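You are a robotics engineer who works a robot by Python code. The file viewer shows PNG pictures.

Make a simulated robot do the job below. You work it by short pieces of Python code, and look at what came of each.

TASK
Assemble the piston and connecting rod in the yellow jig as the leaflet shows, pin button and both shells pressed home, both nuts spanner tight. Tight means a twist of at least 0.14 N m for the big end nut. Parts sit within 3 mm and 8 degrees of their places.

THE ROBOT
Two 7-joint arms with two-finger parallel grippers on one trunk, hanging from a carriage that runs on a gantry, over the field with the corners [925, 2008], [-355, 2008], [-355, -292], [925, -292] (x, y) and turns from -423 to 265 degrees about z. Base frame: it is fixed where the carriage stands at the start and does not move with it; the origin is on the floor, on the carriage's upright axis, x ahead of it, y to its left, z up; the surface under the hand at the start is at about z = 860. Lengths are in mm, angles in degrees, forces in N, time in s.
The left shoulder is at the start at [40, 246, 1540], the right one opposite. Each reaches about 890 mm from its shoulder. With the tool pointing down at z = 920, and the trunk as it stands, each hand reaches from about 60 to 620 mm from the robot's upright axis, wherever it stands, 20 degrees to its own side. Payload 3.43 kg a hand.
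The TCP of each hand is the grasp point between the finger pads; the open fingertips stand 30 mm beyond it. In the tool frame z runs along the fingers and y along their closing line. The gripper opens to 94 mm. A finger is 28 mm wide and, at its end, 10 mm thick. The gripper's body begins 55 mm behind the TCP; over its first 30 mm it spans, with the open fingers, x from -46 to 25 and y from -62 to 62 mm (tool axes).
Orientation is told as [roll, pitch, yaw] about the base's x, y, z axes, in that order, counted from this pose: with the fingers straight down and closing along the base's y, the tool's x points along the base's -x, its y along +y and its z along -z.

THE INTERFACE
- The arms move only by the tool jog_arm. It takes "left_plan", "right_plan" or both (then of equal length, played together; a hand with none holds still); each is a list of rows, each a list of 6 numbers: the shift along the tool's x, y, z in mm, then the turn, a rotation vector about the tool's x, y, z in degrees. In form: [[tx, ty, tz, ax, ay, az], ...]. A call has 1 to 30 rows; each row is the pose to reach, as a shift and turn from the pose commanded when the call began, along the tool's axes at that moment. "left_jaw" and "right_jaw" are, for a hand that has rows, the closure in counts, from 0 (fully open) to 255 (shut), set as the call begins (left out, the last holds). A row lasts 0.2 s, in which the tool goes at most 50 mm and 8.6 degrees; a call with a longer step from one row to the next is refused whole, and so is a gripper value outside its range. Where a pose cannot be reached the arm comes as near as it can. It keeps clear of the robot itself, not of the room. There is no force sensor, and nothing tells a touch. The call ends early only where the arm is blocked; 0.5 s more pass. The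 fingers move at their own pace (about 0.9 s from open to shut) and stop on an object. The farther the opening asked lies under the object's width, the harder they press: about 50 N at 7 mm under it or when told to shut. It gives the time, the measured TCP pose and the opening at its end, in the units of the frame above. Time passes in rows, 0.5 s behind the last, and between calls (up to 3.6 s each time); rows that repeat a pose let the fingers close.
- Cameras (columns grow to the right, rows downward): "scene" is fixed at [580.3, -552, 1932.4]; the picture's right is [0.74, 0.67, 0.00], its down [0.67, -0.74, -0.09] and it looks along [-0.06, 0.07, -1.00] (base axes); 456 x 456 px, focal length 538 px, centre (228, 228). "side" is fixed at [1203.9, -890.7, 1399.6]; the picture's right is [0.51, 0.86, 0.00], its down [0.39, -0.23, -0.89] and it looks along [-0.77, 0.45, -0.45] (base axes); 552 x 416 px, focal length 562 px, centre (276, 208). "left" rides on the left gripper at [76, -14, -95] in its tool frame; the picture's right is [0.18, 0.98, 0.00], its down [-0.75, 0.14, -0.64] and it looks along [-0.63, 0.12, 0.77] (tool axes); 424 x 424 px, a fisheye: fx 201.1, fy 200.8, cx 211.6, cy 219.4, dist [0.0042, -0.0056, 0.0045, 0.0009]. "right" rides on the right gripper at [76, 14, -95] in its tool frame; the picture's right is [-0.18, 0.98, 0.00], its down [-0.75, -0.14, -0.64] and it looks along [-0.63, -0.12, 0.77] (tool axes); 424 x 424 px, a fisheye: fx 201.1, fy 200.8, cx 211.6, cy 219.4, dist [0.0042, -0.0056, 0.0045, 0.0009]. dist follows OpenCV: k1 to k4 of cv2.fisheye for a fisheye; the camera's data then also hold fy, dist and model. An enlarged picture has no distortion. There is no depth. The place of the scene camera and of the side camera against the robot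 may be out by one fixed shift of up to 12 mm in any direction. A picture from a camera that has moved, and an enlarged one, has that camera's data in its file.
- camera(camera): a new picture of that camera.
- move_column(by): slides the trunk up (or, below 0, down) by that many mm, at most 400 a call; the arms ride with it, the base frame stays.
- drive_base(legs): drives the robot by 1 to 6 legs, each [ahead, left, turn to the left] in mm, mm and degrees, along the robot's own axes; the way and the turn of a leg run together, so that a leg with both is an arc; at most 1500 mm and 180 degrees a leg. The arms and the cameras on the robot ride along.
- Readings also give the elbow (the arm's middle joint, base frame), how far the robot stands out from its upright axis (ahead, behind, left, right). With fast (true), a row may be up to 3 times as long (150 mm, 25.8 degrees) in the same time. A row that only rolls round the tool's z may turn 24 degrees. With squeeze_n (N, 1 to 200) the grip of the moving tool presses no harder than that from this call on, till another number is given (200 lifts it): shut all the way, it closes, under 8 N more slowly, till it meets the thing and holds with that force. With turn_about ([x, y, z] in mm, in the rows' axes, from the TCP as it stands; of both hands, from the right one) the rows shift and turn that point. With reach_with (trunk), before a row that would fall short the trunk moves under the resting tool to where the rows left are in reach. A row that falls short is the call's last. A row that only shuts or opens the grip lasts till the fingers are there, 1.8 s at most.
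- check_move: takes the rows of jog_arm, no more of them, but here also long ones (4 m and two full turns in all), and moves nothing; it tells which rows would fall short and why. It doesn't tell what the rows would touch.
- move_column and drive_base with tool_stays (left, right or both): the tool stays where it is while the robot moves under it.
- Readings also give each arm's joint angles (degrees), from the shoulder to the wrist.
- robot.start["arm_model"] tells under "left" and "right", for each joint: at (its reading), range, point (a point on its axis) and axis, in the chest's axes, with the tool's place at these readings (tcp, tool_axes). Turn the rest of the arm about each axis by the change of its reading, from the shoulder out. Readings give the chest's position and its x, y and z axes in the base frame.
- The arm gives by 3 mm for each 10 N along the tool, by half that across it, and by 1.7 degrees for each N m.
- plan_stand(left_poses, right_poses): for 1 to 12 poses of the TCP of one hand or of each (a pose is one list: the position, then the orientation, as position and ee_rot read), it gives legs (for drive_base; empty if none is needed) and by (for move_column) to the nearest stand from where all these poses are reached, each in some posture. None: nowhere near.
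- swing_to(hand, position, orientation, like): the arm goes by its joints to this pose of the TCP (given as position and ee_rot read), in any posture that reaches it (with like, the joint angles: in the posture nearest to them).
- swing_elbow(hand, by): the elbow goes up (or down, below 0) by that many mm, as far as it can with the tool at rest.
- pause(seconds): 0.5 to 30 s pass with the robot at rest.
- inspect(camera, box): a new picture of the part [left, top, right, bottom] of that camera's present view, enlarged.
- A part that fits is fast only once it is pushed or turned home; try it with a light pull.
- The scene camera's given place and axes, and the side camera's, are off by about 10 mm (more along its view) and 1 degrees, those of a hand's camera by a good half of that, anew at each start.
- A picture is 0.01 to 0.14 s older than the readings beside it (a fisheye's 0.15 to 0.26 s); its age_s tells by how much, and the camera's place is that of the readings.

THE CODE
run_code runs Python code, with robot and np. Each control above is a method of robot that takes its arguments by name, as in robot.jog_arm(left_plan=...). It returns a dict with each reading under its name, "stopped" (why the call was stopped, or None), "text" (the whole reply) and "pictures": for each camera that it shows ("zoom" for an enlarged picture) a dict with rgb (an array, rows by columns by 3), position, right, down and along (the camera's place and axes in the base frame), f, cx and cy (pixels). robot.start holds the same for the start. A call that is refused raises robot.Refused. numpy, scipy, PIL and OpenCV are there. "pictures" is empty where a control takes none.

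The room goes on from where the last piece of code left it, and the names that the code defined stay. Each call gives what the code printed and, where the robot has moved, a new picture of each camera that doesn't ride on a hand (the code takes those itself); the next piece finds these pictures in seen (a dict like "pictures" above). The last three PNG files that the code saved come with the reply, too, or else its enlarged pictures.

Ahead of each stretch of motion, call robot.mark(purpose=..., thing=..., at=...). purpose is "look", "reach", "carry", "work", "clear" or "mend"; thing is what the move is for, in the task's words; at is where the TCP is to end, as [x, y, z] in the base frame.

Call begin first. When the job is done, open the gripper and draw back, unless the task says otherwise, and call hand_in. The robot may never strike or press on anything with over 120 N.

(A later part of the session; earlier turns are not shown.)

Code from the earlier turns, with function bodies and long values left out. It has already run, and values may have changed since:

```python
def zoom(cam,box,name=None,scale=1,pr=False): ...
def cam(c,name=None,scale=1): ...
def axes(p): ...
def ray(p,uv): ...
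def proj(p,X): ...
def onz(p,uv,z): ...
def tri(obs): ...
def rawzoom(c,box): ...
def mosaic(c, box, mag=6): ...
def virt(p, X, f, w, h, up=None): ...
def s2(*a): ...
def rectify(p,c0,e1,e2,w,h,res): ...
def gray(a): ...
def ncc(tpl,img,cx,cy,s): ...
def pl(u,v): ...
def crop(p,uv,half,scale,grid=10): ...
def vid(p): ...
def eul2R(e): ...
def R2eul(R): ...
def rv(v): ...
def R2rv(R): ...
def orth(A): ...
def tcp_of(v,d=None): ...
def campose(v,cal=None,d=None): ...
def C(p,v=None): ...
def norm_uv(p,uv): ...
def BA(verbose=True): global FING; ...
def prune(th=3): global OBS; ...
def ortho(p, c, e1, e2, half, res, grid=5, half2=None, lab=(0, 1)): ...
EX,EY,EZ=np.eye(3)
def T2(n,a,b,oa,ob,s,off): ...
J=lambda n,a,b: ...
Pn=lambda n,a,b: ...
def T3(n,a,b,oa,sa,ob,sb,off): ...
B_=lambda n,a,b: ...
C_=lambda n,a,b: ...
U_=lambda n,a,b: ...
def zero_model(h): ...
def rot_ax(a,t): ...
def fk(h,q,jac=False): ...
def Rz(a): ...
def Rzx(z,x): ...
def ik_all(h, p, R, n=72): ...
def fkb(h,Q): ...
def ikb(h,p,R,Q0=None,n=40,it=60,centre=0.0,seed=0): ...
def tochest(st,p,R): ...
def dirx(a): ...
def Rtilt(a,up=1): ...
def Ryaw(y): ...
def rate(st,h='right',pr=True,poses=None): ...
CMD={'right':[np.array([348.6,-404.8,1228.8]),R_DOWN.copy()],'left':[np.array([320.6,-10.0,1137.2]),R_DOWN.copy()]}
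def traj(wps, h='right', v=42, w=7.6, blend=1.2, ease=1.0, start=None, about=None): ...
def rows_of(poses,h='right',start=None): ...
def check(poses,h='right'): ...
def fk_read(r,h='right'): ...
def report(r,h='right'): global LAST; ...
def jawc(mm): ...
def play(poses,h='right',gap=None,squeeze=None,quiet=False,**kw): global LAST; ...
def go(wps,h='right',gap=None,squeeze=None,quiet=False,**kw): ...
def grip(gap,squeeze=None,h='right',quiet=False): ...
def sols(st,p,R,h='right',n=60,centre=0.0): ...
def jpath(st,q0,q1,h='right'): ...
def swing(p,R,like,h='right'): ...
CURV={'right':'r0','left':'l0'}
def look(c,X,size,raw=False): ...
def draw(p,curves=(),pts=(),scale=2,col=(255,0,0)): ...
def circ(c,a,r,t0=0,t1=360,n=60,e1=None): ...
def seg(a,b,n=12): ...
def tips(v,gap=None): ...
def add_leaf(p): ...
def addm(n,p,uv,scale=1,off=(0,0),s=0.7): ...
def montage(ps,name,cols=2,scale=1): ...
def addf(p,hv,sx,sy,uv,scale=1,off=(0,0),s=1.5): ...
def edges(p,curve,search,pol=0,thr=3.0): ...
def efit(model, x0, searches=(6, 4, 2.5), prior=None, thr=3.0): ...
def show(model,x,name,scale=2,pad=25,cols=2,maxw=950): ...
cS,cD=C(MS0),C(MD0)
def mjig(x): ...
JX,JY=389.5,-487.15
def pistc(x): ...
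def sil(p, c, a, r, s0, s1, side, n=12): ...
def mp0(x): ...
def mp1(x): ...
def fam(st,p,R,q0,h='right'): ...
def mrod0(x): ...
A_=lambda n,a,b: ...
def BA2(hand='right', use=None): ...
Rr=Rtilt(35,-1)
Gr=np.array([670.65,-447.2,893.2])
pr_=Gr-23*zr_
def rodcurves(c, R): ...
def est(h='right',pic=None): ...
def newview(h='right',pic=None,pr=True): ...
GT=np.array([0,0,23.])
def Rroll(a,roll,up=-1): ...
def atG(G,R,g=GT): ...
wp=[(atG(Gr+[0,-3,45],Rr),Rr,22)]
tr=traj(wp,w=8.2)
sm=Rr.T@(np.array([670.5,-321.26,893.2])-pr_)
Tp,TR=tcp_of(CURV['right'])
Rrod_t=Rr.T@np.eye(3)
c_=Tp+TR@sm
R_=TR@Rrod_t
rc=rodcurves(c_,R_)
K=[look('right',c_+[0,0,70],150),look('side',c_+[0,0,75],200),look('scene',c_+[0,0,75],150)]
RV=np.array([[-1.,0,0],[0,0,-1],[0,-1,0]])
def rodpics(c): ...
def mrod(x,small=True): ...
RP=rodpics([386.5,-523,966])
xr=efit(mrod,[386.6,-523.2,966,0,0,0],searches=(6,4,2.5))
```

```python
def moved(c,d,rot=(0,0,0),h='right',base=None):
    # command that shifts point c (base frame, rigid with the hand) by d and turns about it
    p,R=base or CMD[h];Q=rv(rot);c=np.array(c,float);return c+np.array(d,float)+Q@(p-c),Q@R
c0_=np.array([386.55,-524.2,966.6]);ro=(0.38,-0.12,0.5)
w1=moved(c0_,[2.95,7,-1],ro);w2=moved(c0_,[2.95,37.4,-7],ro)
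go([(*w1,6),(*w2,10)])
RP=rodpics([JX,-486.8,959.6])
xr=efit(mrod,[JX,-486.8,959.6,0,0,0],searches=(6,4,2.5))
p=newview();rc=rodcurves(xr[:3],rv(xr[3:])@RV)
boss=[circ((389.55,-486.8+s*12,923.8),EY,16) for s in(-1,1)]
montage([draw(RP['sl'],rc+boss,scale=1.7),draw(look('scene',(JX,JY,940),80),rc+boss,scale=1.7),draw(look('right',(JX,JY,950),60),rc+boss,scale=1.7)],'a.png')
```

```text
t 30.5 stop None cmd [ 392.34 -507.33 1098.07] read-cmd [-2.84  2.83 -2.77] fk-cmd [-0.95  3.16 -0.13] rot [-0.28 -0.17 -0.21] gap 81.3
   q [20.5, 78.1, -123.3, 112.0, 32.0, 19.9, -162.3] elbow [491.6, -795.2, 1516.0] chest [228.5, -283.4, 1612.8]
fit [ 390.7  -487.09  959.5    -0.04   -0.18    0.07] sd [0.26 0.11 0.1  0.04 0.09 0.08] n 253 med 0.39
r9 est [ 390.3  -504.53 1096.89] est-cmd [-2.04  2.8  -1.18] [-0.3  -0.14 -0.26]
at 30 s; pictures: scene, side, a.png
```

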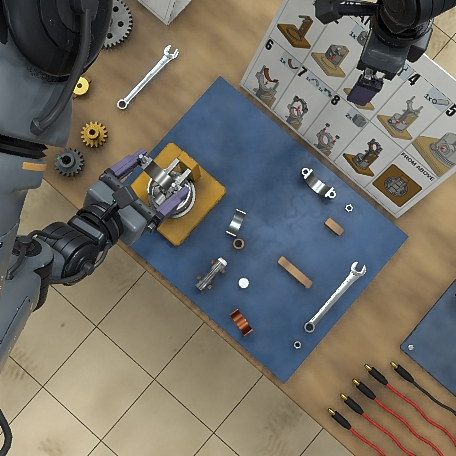

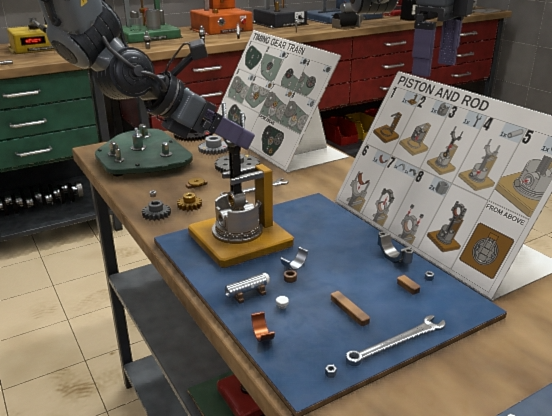

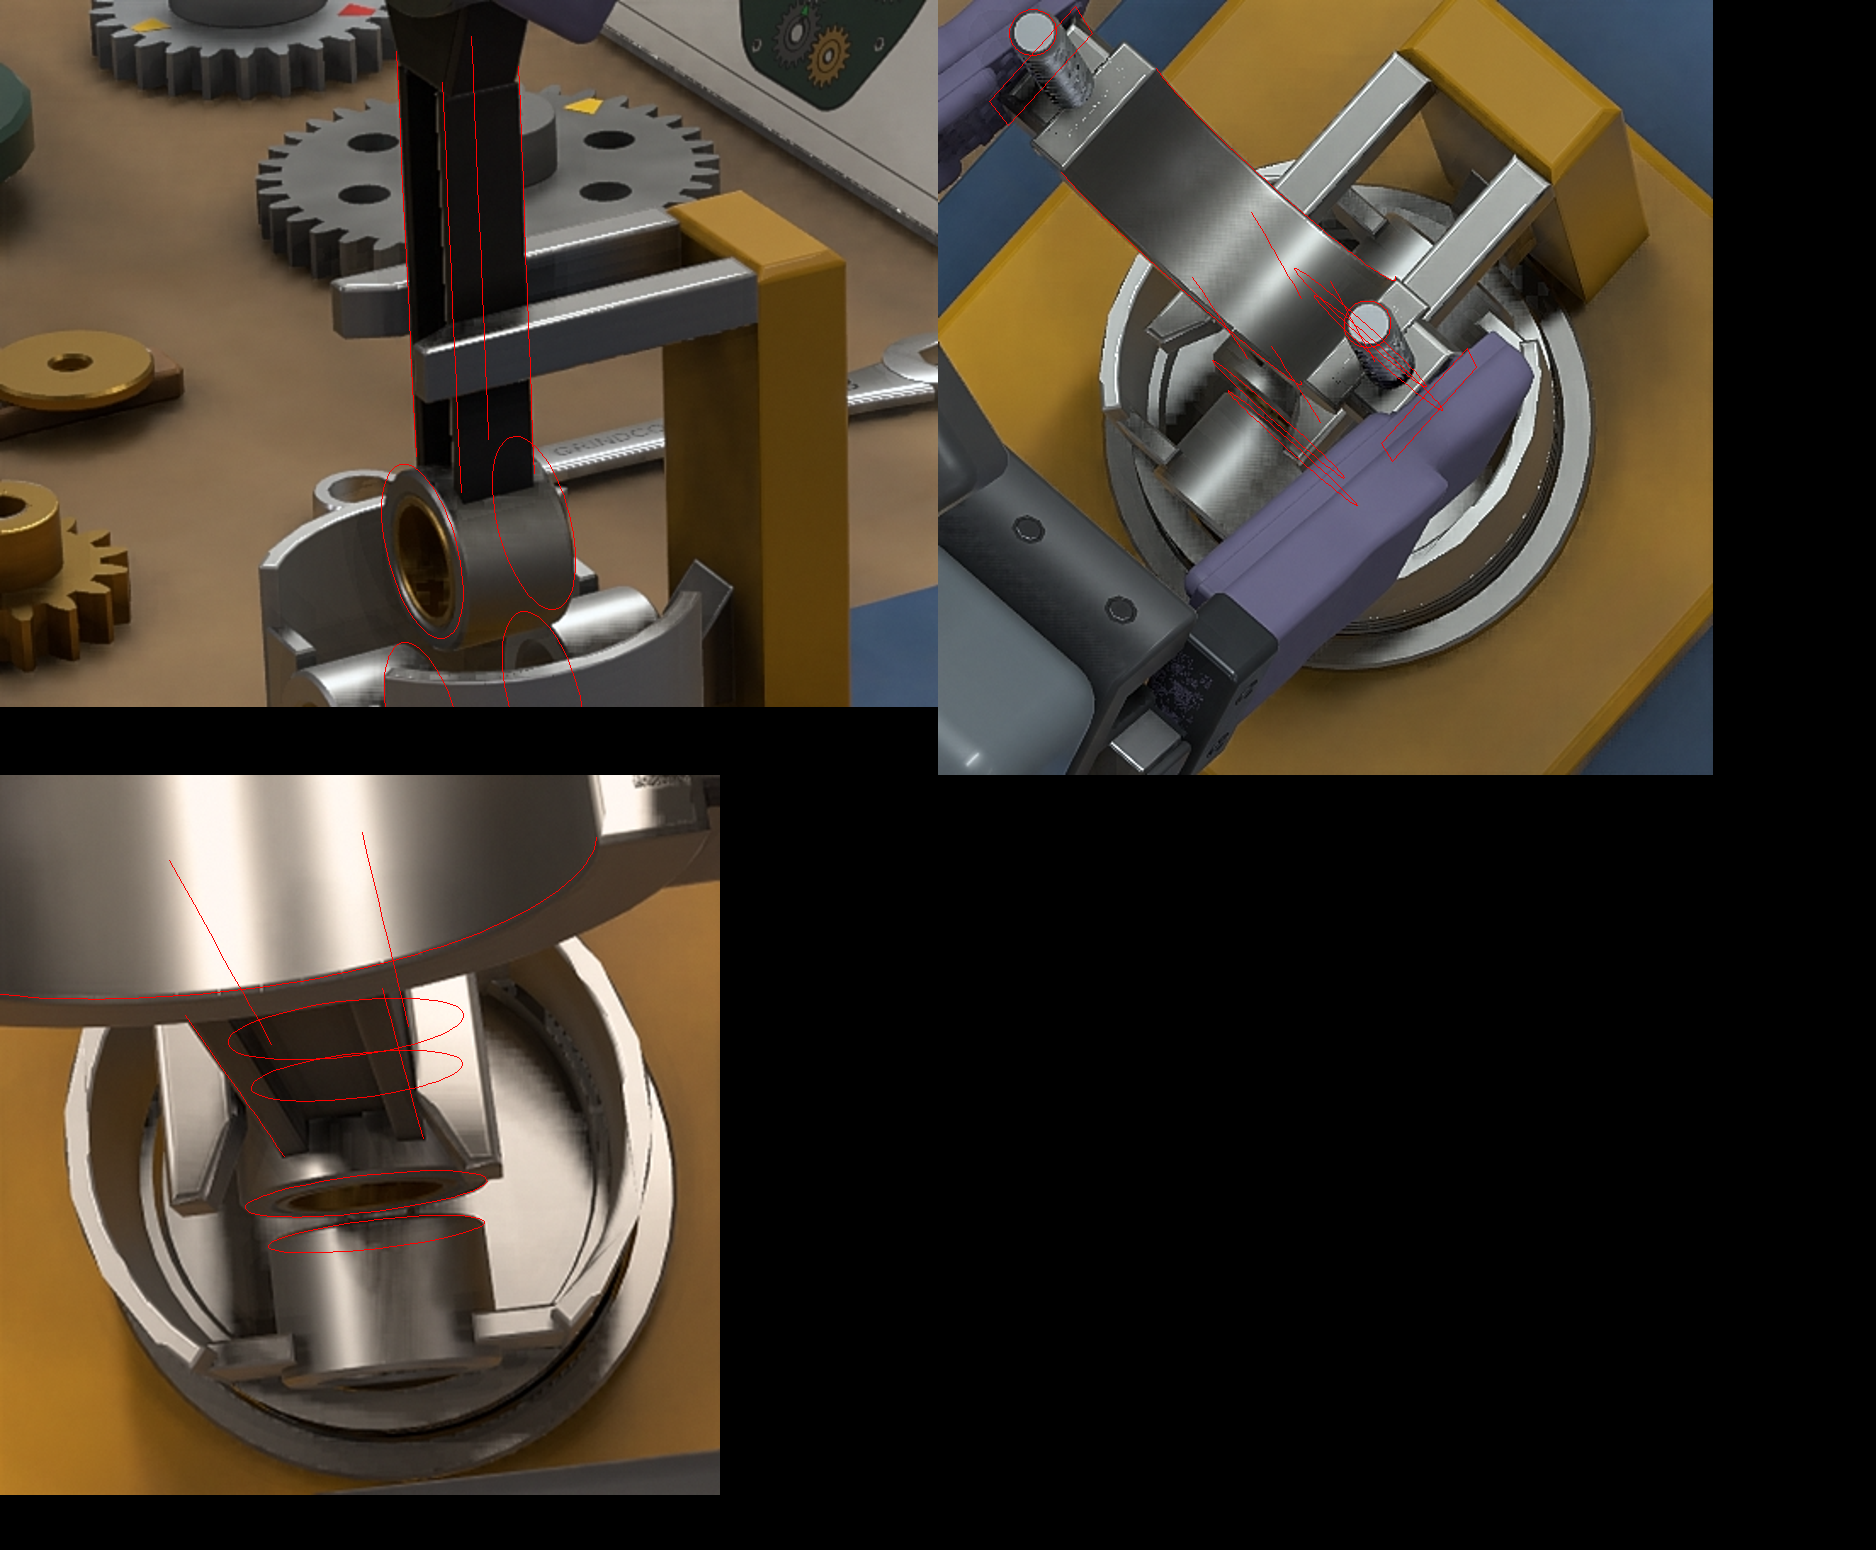

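```python
c0_=np.array([390.5,-487.05,959.5])
go([(*moved(c0_,[-0.9,0.25,-4],(0,0.1,0)),3),(*moved(c0_,[-0.9,0.25,-14],(0,0.1,0)),5),(*moved(c0_,[-0.9,0.25,-30],(0,0.1,0)),9),(*moved(c0_,[-0.9,0.25,-36.3],(0,0.1,0)),4)],blend=0.8)
RP=rodpics([JX,-486.8,924])
xr=efit(lambda x:mrod(x,False),[JX,-486.8,923.6,0,0,0],searches=(6,4,2.5))
p=newview();rc=rodcurves(xr[:3],rv(xr[3:])@RV)
montage([draw(RP['sl'],rc+boss,scale=1.7),draw(look('scene',(JX,JY,940),80),rc+boss,scale=1.7),draw(look('right',(JX,JY,930),60),rc+boss,scale=1.7)],'a.png')
```

```text
t 32.4 stop None cmd [ 391.68 -507.08 1061.76] read-cmd [-1.98  2.88  0.44] fk-cmd [-1.05  2.41  1.56] rot [-0.08 -0.26 -0.21] gap 81.3
   q [17.8, 72.2, -122.0, 104.5, 35.1, 20.7, -159.3] elbow [489.8, -779.5, 1484.2] chest [228.6, -283.5, 1612.9]
fit [ 389.66 -487.04  923.27    0.13   -0.12    0.07] sd [0.22 0.12 0.07 0.05 0.08 0.07] n 255 med 0.27
r10 est [ 390.06 -504.6  1063.16] est-cmd [-1.62  2.48  1.4 ] [-0.14 -0.24 -0.22]
at 32 s; pictures: scene, side, a.png
```

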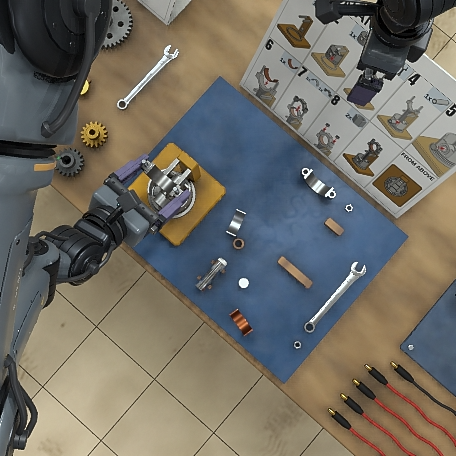

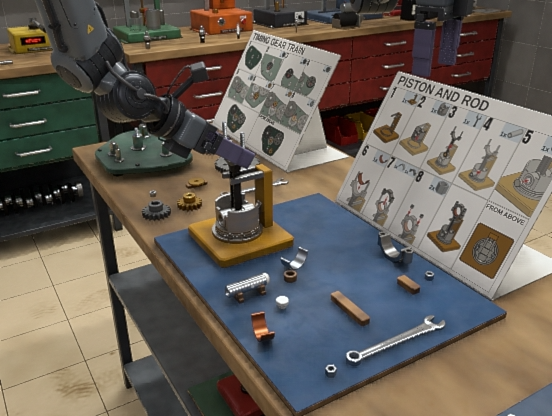

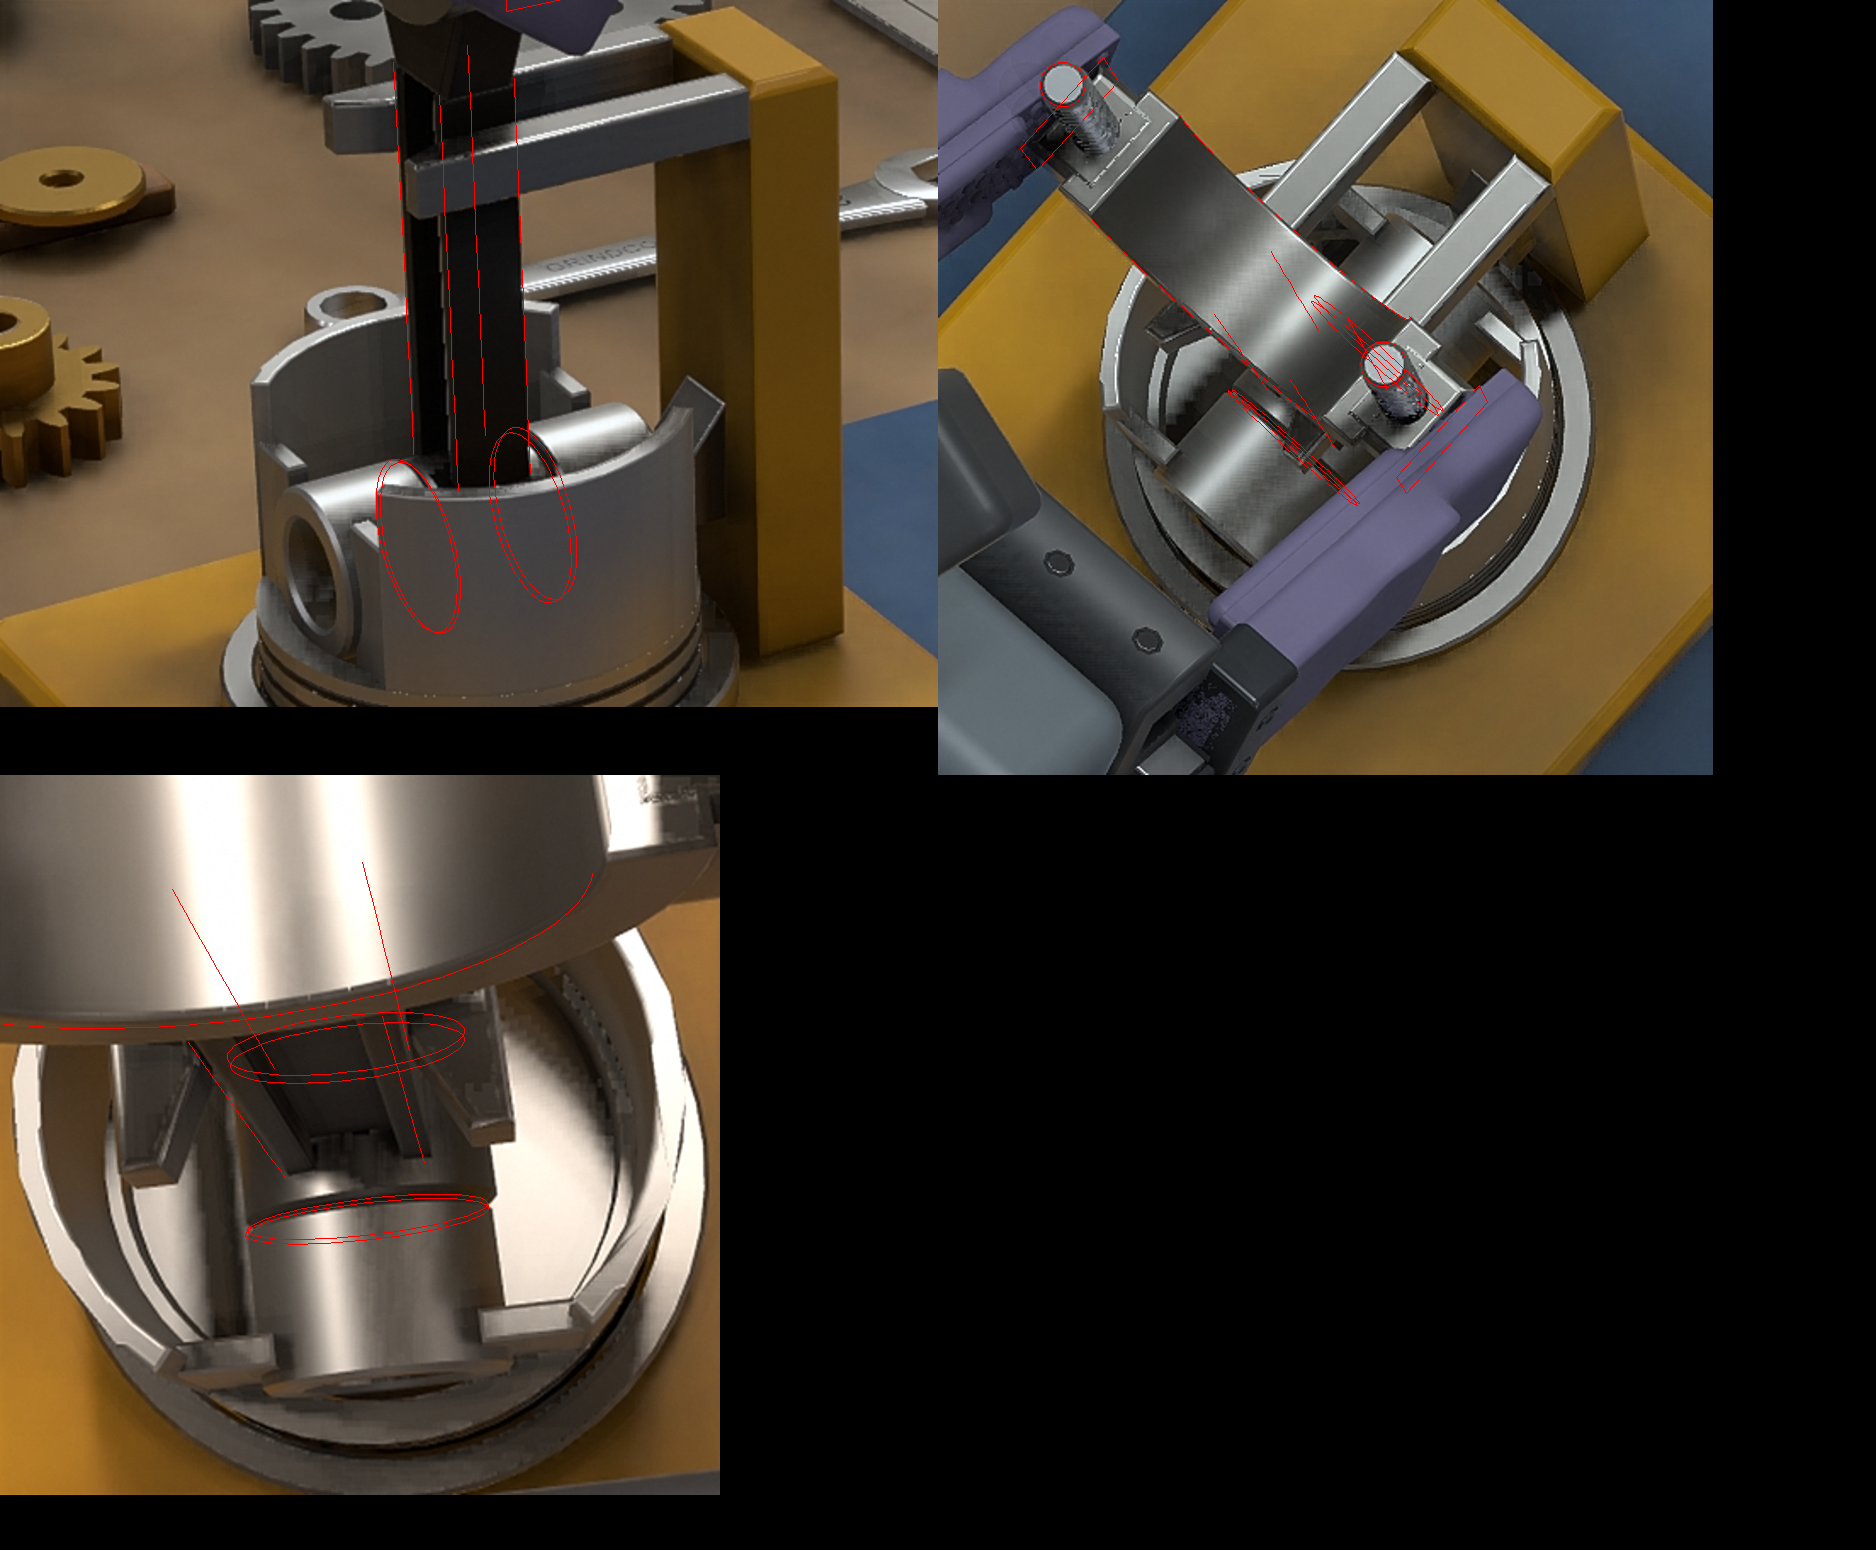

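```python
go([(*moved(c0_,[-0.1,0.1,-1.5]),1.5)],blend=0.5)
RP=rodpics([JX,-486.8,924])
xr=efit(lambda x:mrod(x,False),[JX,-486.8,922.6,0,0,0],searches=(6,4,2.5))
p=newview()
```

```text
t 32.9 stop None cmd [ 391.58 -506.98 1060.26] read-cmd [-1.88  2.68  1.84] fk-cmd [-0.91  2.13  3.11] rot [-0.28 -0.21 -0.23] gap 81.3
   q [17.8, 72.2, -122.0, 104.5, 35.1, 20.7, -159.2] elbow [489.8, -779.5, 1484.2] chest [228.6, -283.6, 1612.9]
fit [ 389.62 -487.01  923.24    0.12   -0.11    0.07] sd [0.22 0.13 0.06 0.05 0.08 0.07] n 251 med 0.28
r11 est [ 390.09 -504.72 1063.12] est-cmd [-1.48  2.26  2.86] [-0.19 -0.19 -0.25]
at 33 s; pictures: scene, side, 219_zoom.png, 220_zoom.png, 221_zoom.png
```

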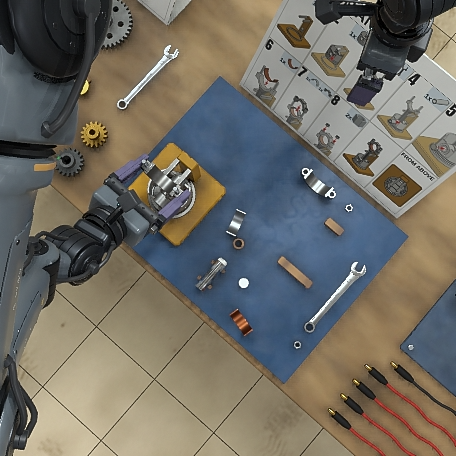

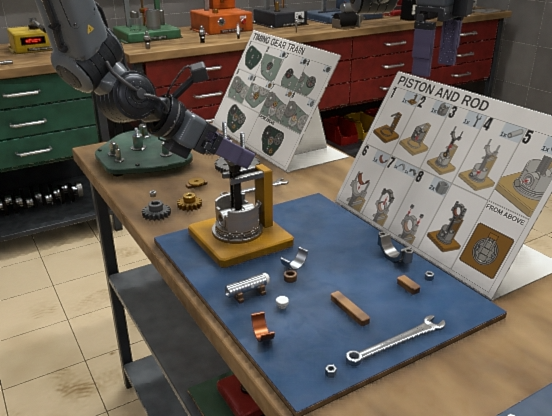

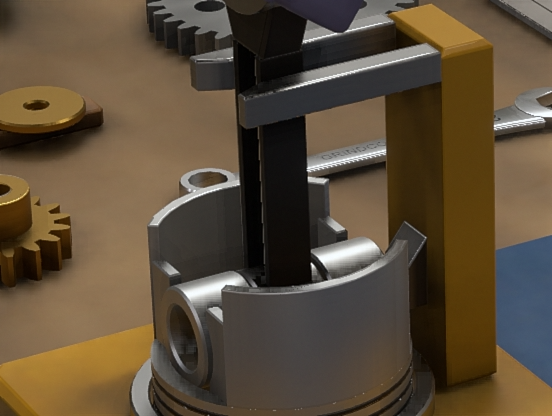

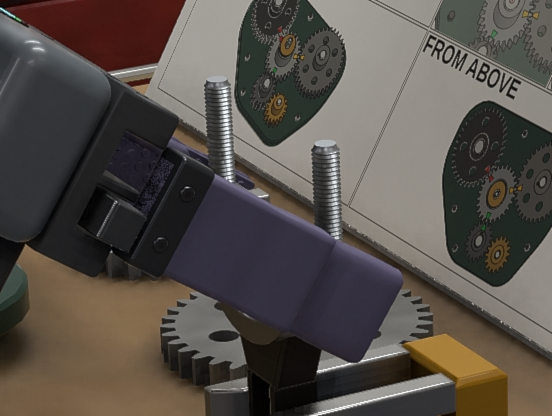

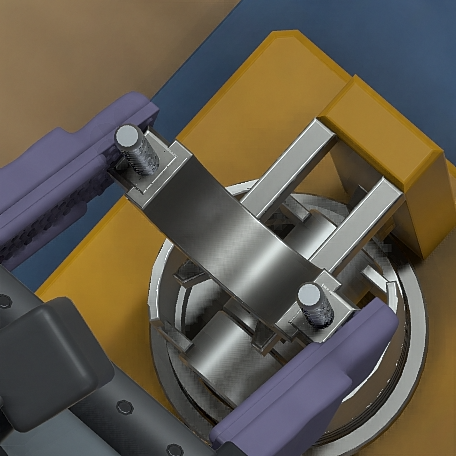

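```python
def mpin0(x):
    cx,y1,cz,a,r,y0=x;d=Rz(a)@EY;c=np.array([cx,y1,cz]);o=[]
    for p in(cS,cD):
        for sd in(-1,1): o.append((p,sil(p,c,d,r-0.3,-7,-3.5,sd,6)))
    o+=[(cD,sil(cD,c,d,r,-70,-10,1,30)),(cS,seg(c-EX*6+EZ*2,c+EX*6+EZ*2)),(cS,seg(c+d*(y0-y1)-EX*8-EZ*5,c+d*(y0-y1)+EX*8-EZ*5)),(cD,circ(c+d*(y0-y1),d,r-.4,-80,80,e1=-EX))]
    return o
xp=efit(mpin0,[550.3,-514.8,888.6,0,10,-589],searches=(4,3,2),prior=[9,9,9,.2,9,9]);show(mpin0,xp,'a.png')
C_('rest top',(313,812),(1079,546));C_('rest top2',(296,787),(1049,550));C_('rest base',(299,838),(1072,612))
ortho(cD,[564,-565,885],EY,EZ,30,0.08).save('b.png')
```

```text
fit [ 550.18 -515.07  888.      0.18   10.02 -588.37] sd [0.12 0.1  0.13 0.17 0.05 0.09] n 104 med 0.10
rest top [ 565.97 -571.39  888.28] 1.38
rest top2 [ 559.4  -571.56  883.66] 3.08
rest base [ 567.89 -575.84  878.5 ] 0.23
at 33 s; pictures: a.png, b.png
```

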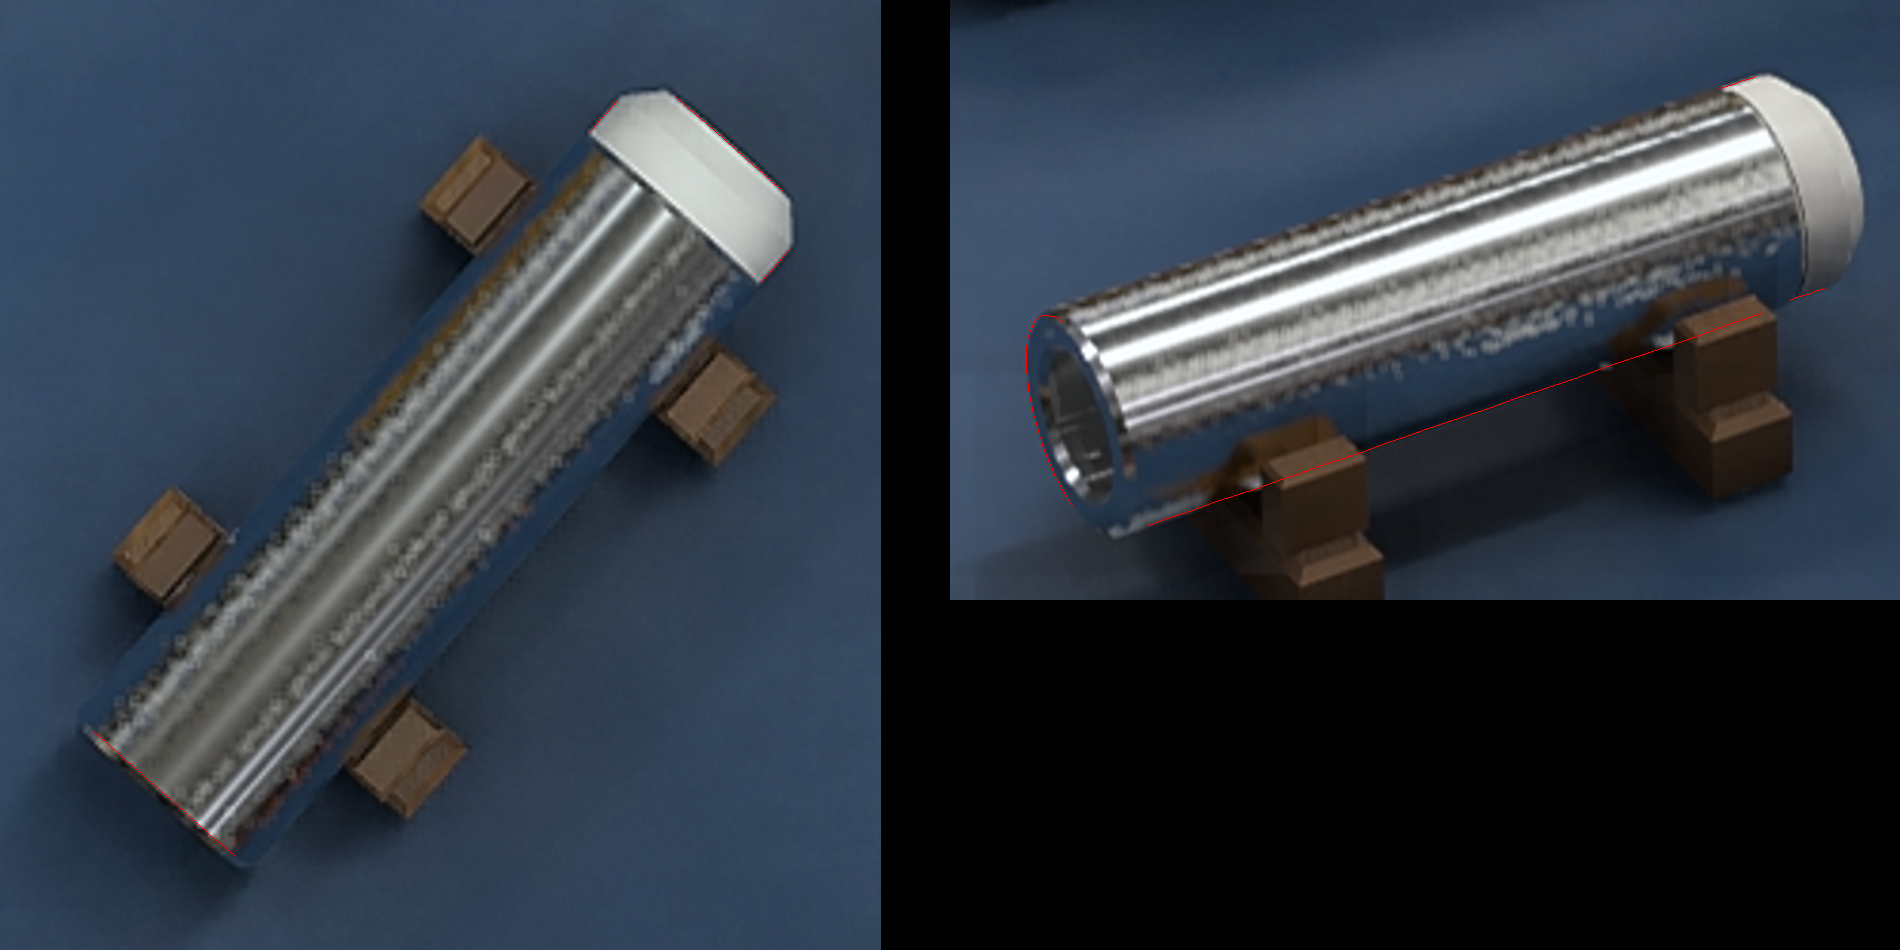

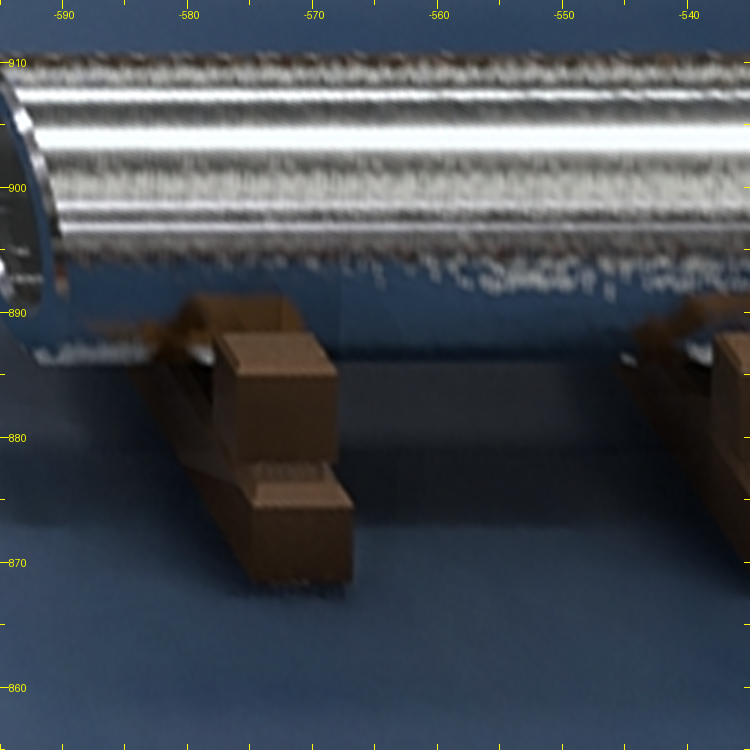

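```python
CMD['right'][0]=CMD['right'][0]+[-1.3,2.6,0.5]
robot.mark(purpose='clear',thing='connecting rod',at=[JX,-550,1090])
R55=Rtilt(55,1);z55=R55[:,2];c=CMD['right'][0].copy()
tr=[tuple(CMD['right'])]*3+traj([(c+[0,0,1.5],None,3),(c-50*z55,R55,25)])
play(tr,gap=94,quiet=True)
ppin=np.array([550.3,-578,885])-30*z55
robot.mark(purpose='reach',thing='piston pin',at=[float(x) for x in ppin])
tr=traj([((470,-610,1030),R55),(ppin-45*z55,R55),(ppin-10*z55,R55,20)])
check(tr);play(tr,gap=36)
p=newview()
def pincurves(c,d):
    c=np.array(c,float);d=np.array(d,float);return [circ(c,d,7.3),circ(c-d*2.7,d,9.7),circ(c-d*7.6,d,10),circ(c-d*73.4,d,9.5)]
pc_=pincurves((550.2,-515.07,888),EY)
K=[look('right',(550,-570,888),70),look('side',(550,-585,890),70),look('scene',(550,-585,890),70)]
montage([draw(k,pc_,tips(CURV['right']),scale=1.7) for k in K],'a.png')
```

```text
every row is in reach
t 37.5 stop None cmd [ 550.3  -610.77  907.94] read-cmd [-0.3   0.77 -0.14] fk-cmd [-0.64  0.83  0.97] rot [ 0.1  -0.34  0.11] gap 36.4
   q [3.9, 43.1, -91.9, 29.2, 37.5, 60.9, -130.8] elbow [449.2, -687.3, 1344.3] chest [227.5, -283.0, 1610.4]
r12 est [ 549.7  -610.27  908.39] est-cmd [-0.6   0.5   0.45] [ 0.13 -0.38  0.05]
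at 38 s; pictures: scene, side, a.png
```

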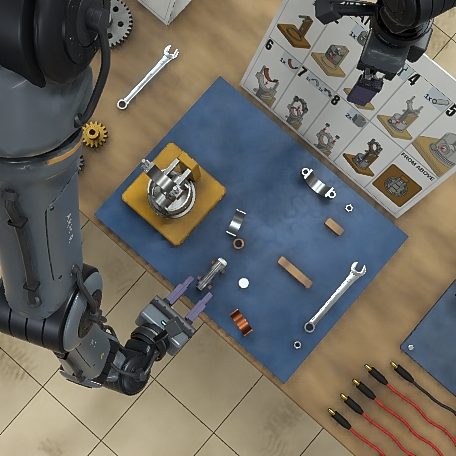

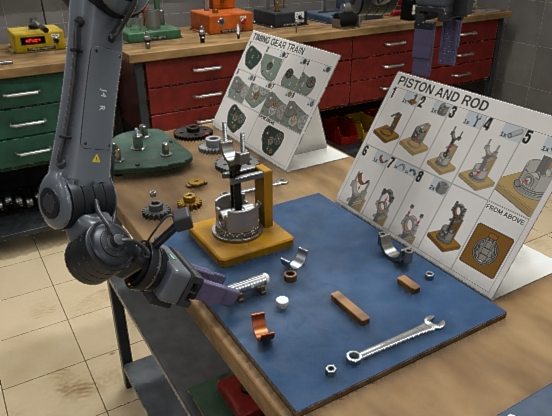

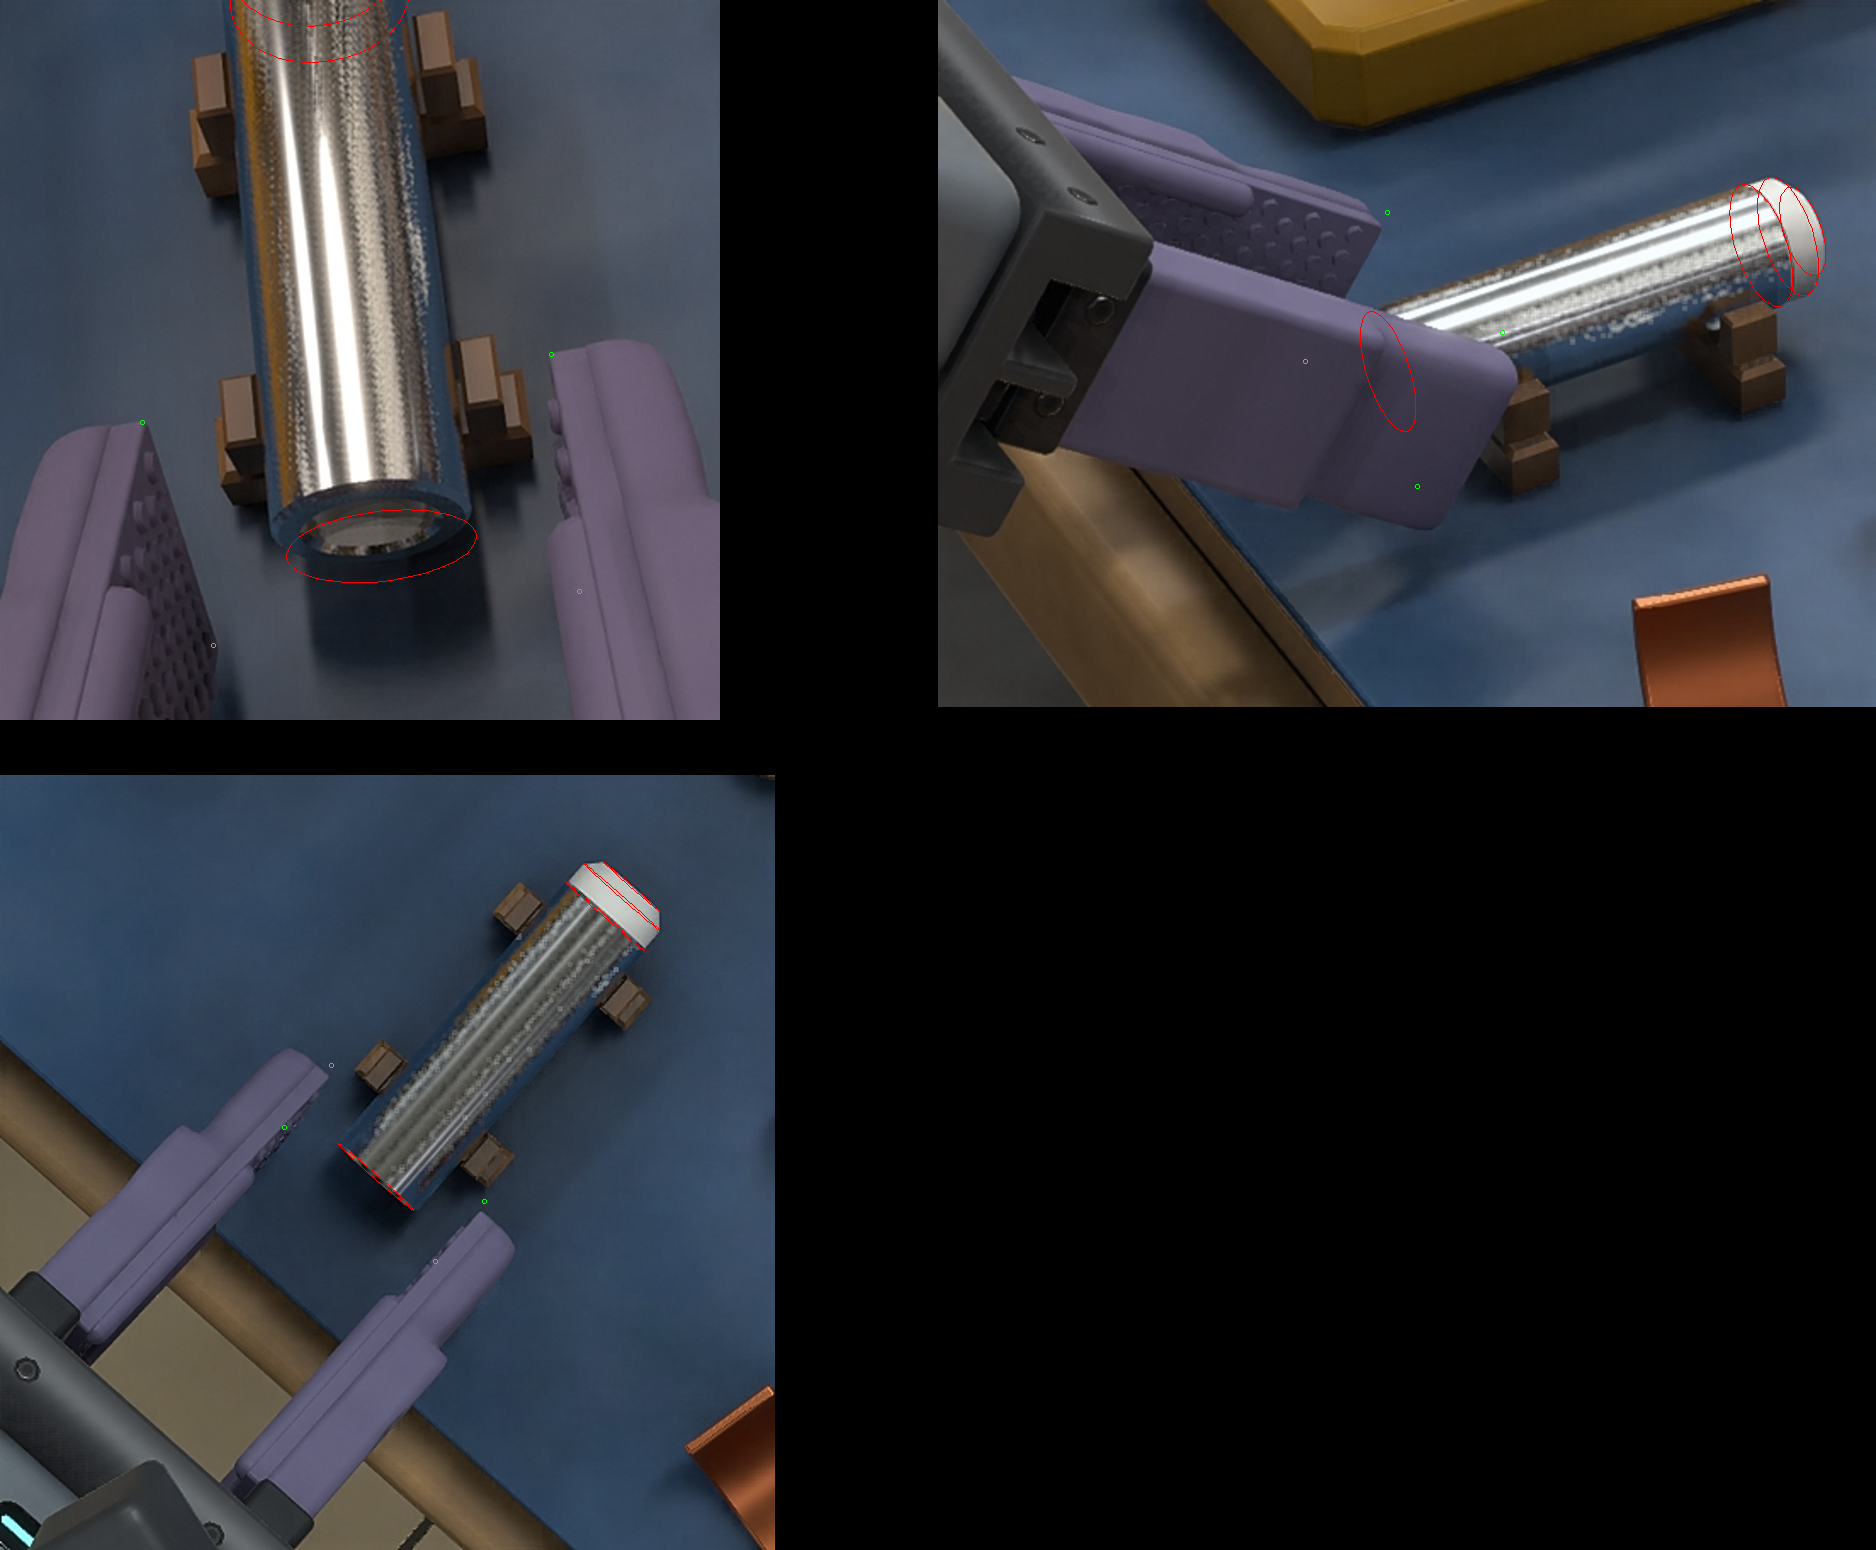

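```python
def px(uv,scale,off=(0,0)): return (np.array(uv,float)-off+.5)/scale
tp=tips(CURV['right'])
X,e=tri([(K[1],px((1381,222),1.7,(938,0))),(K[2],px((328,1075),1.7,(0,775)))]);print(X,e,[t-X for t in tp[:2]])
print(onz(K[2],px((481,1212),1.7,(0,775)),X[2]),tp[:2])
RP=rodpics([JX,-486.8,924])
xr=efit(lambda x:mrod(x,False),[JX,-486.8,923.2,0,0,0],searches=(9,6,4,2.5));show(lambda x:mrod(x,False),xr,'a.png',cols=3,maxw=600)
Q=[None,look('side',(JX,JY,925),130),look('scene',(JX,JY,925),130)]
x1=efit(mp1,[JX,JY,890.2,-90],searches=(5,3,2))
draw(Q[2]).save('b.png')
```

```text
[ 531.18 -579.59  901.4 ] [0.05603616274878473, 0.056036162748715] [array([37.81,  1.7 ,  1.06]), array([-0.72,  1.67,  0.8 ])]
[ 569.68 -579.84  901.4 ] [array([ 568.98, -577.88,  902.46]), array([ 530.45, -577.92,  902.2 ])]
fit [ 389.55 -487.01  923.25   -0.02   -0.4     0.01] sd [0.22 0.13 0.06 0.05 0.08 0.07] n 258 med 0.27
fit [ 389.54 -486.81  890.15  -89.96] sd [0.12 0.04 0.07 0.16] n 203 med 0.12
at 38 s; pictures: a.png, b.png
```

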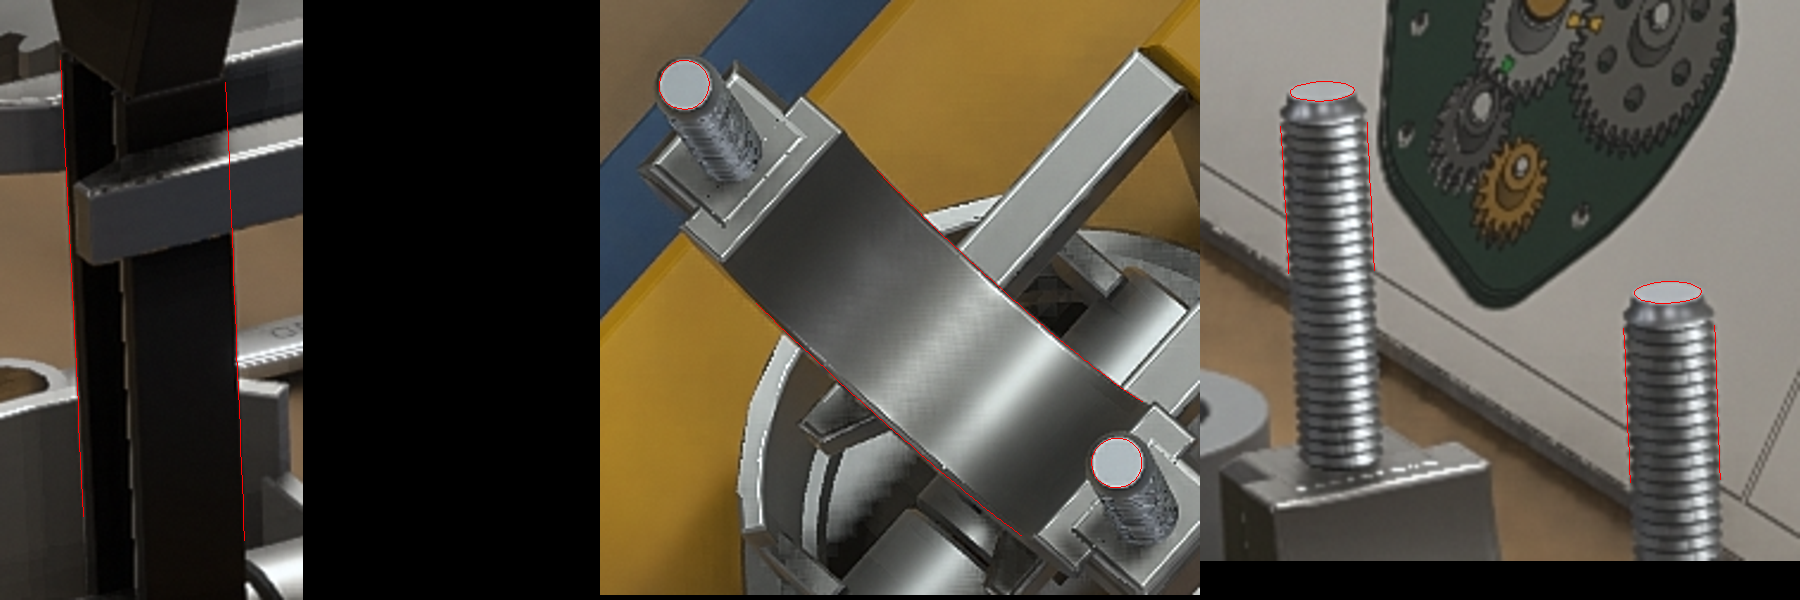

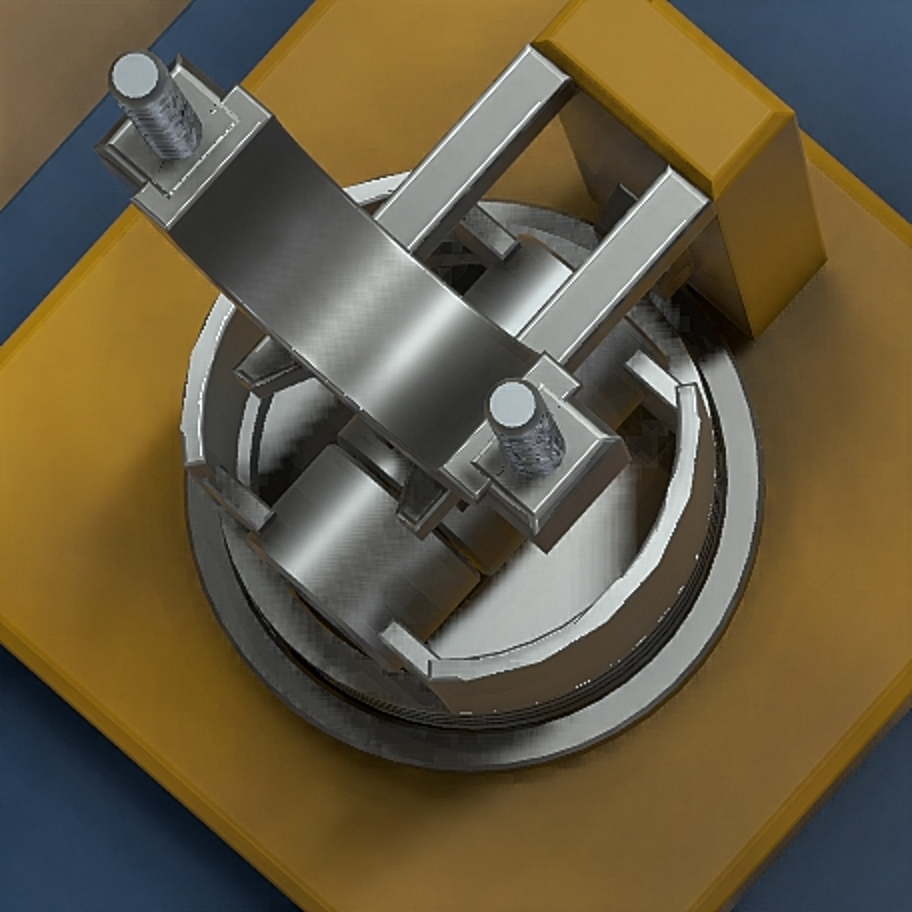

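```python
CMD['right'][0]=np.array([550.4,-612.1,907.5])
tr=traj([(ppin+[0,-0.2,0],R55,6)],blend=0.6)
play(tr,quiet=True);grip(0,60)
p=newview()
K=[look('right',(550,-570,888),70),look('side',(550,-585,890),70),look('scene',(550,-585,890),70)]
montage([draw(k,pc_,tips(CURV['right']),scale=1.2) for k in K],'a.png',cols=3)
```

```text
t 39.3 stop None cmd [ 550.3  -602.77  902.21] read-cmd [-0.5   1.97 -0.11] fk-cmd [-1.28  1.8   1.06] rot [ 0.1  -0.34  0.01] gap 28.7
   q [4.3, 41.9, -92.2, 28.5, 36.8, 60.4, -131.1] elbow [447.2, -677.8, 1339.4] chest [227.4, -283.0, 1610.4]
r13 est [ 549.27 -600.98  902.66] est-cmd [-1.03  1.8   0.45] [ 0.08 -0.32  0.03]
at 39 s; pictures: scene, side, a.png
```

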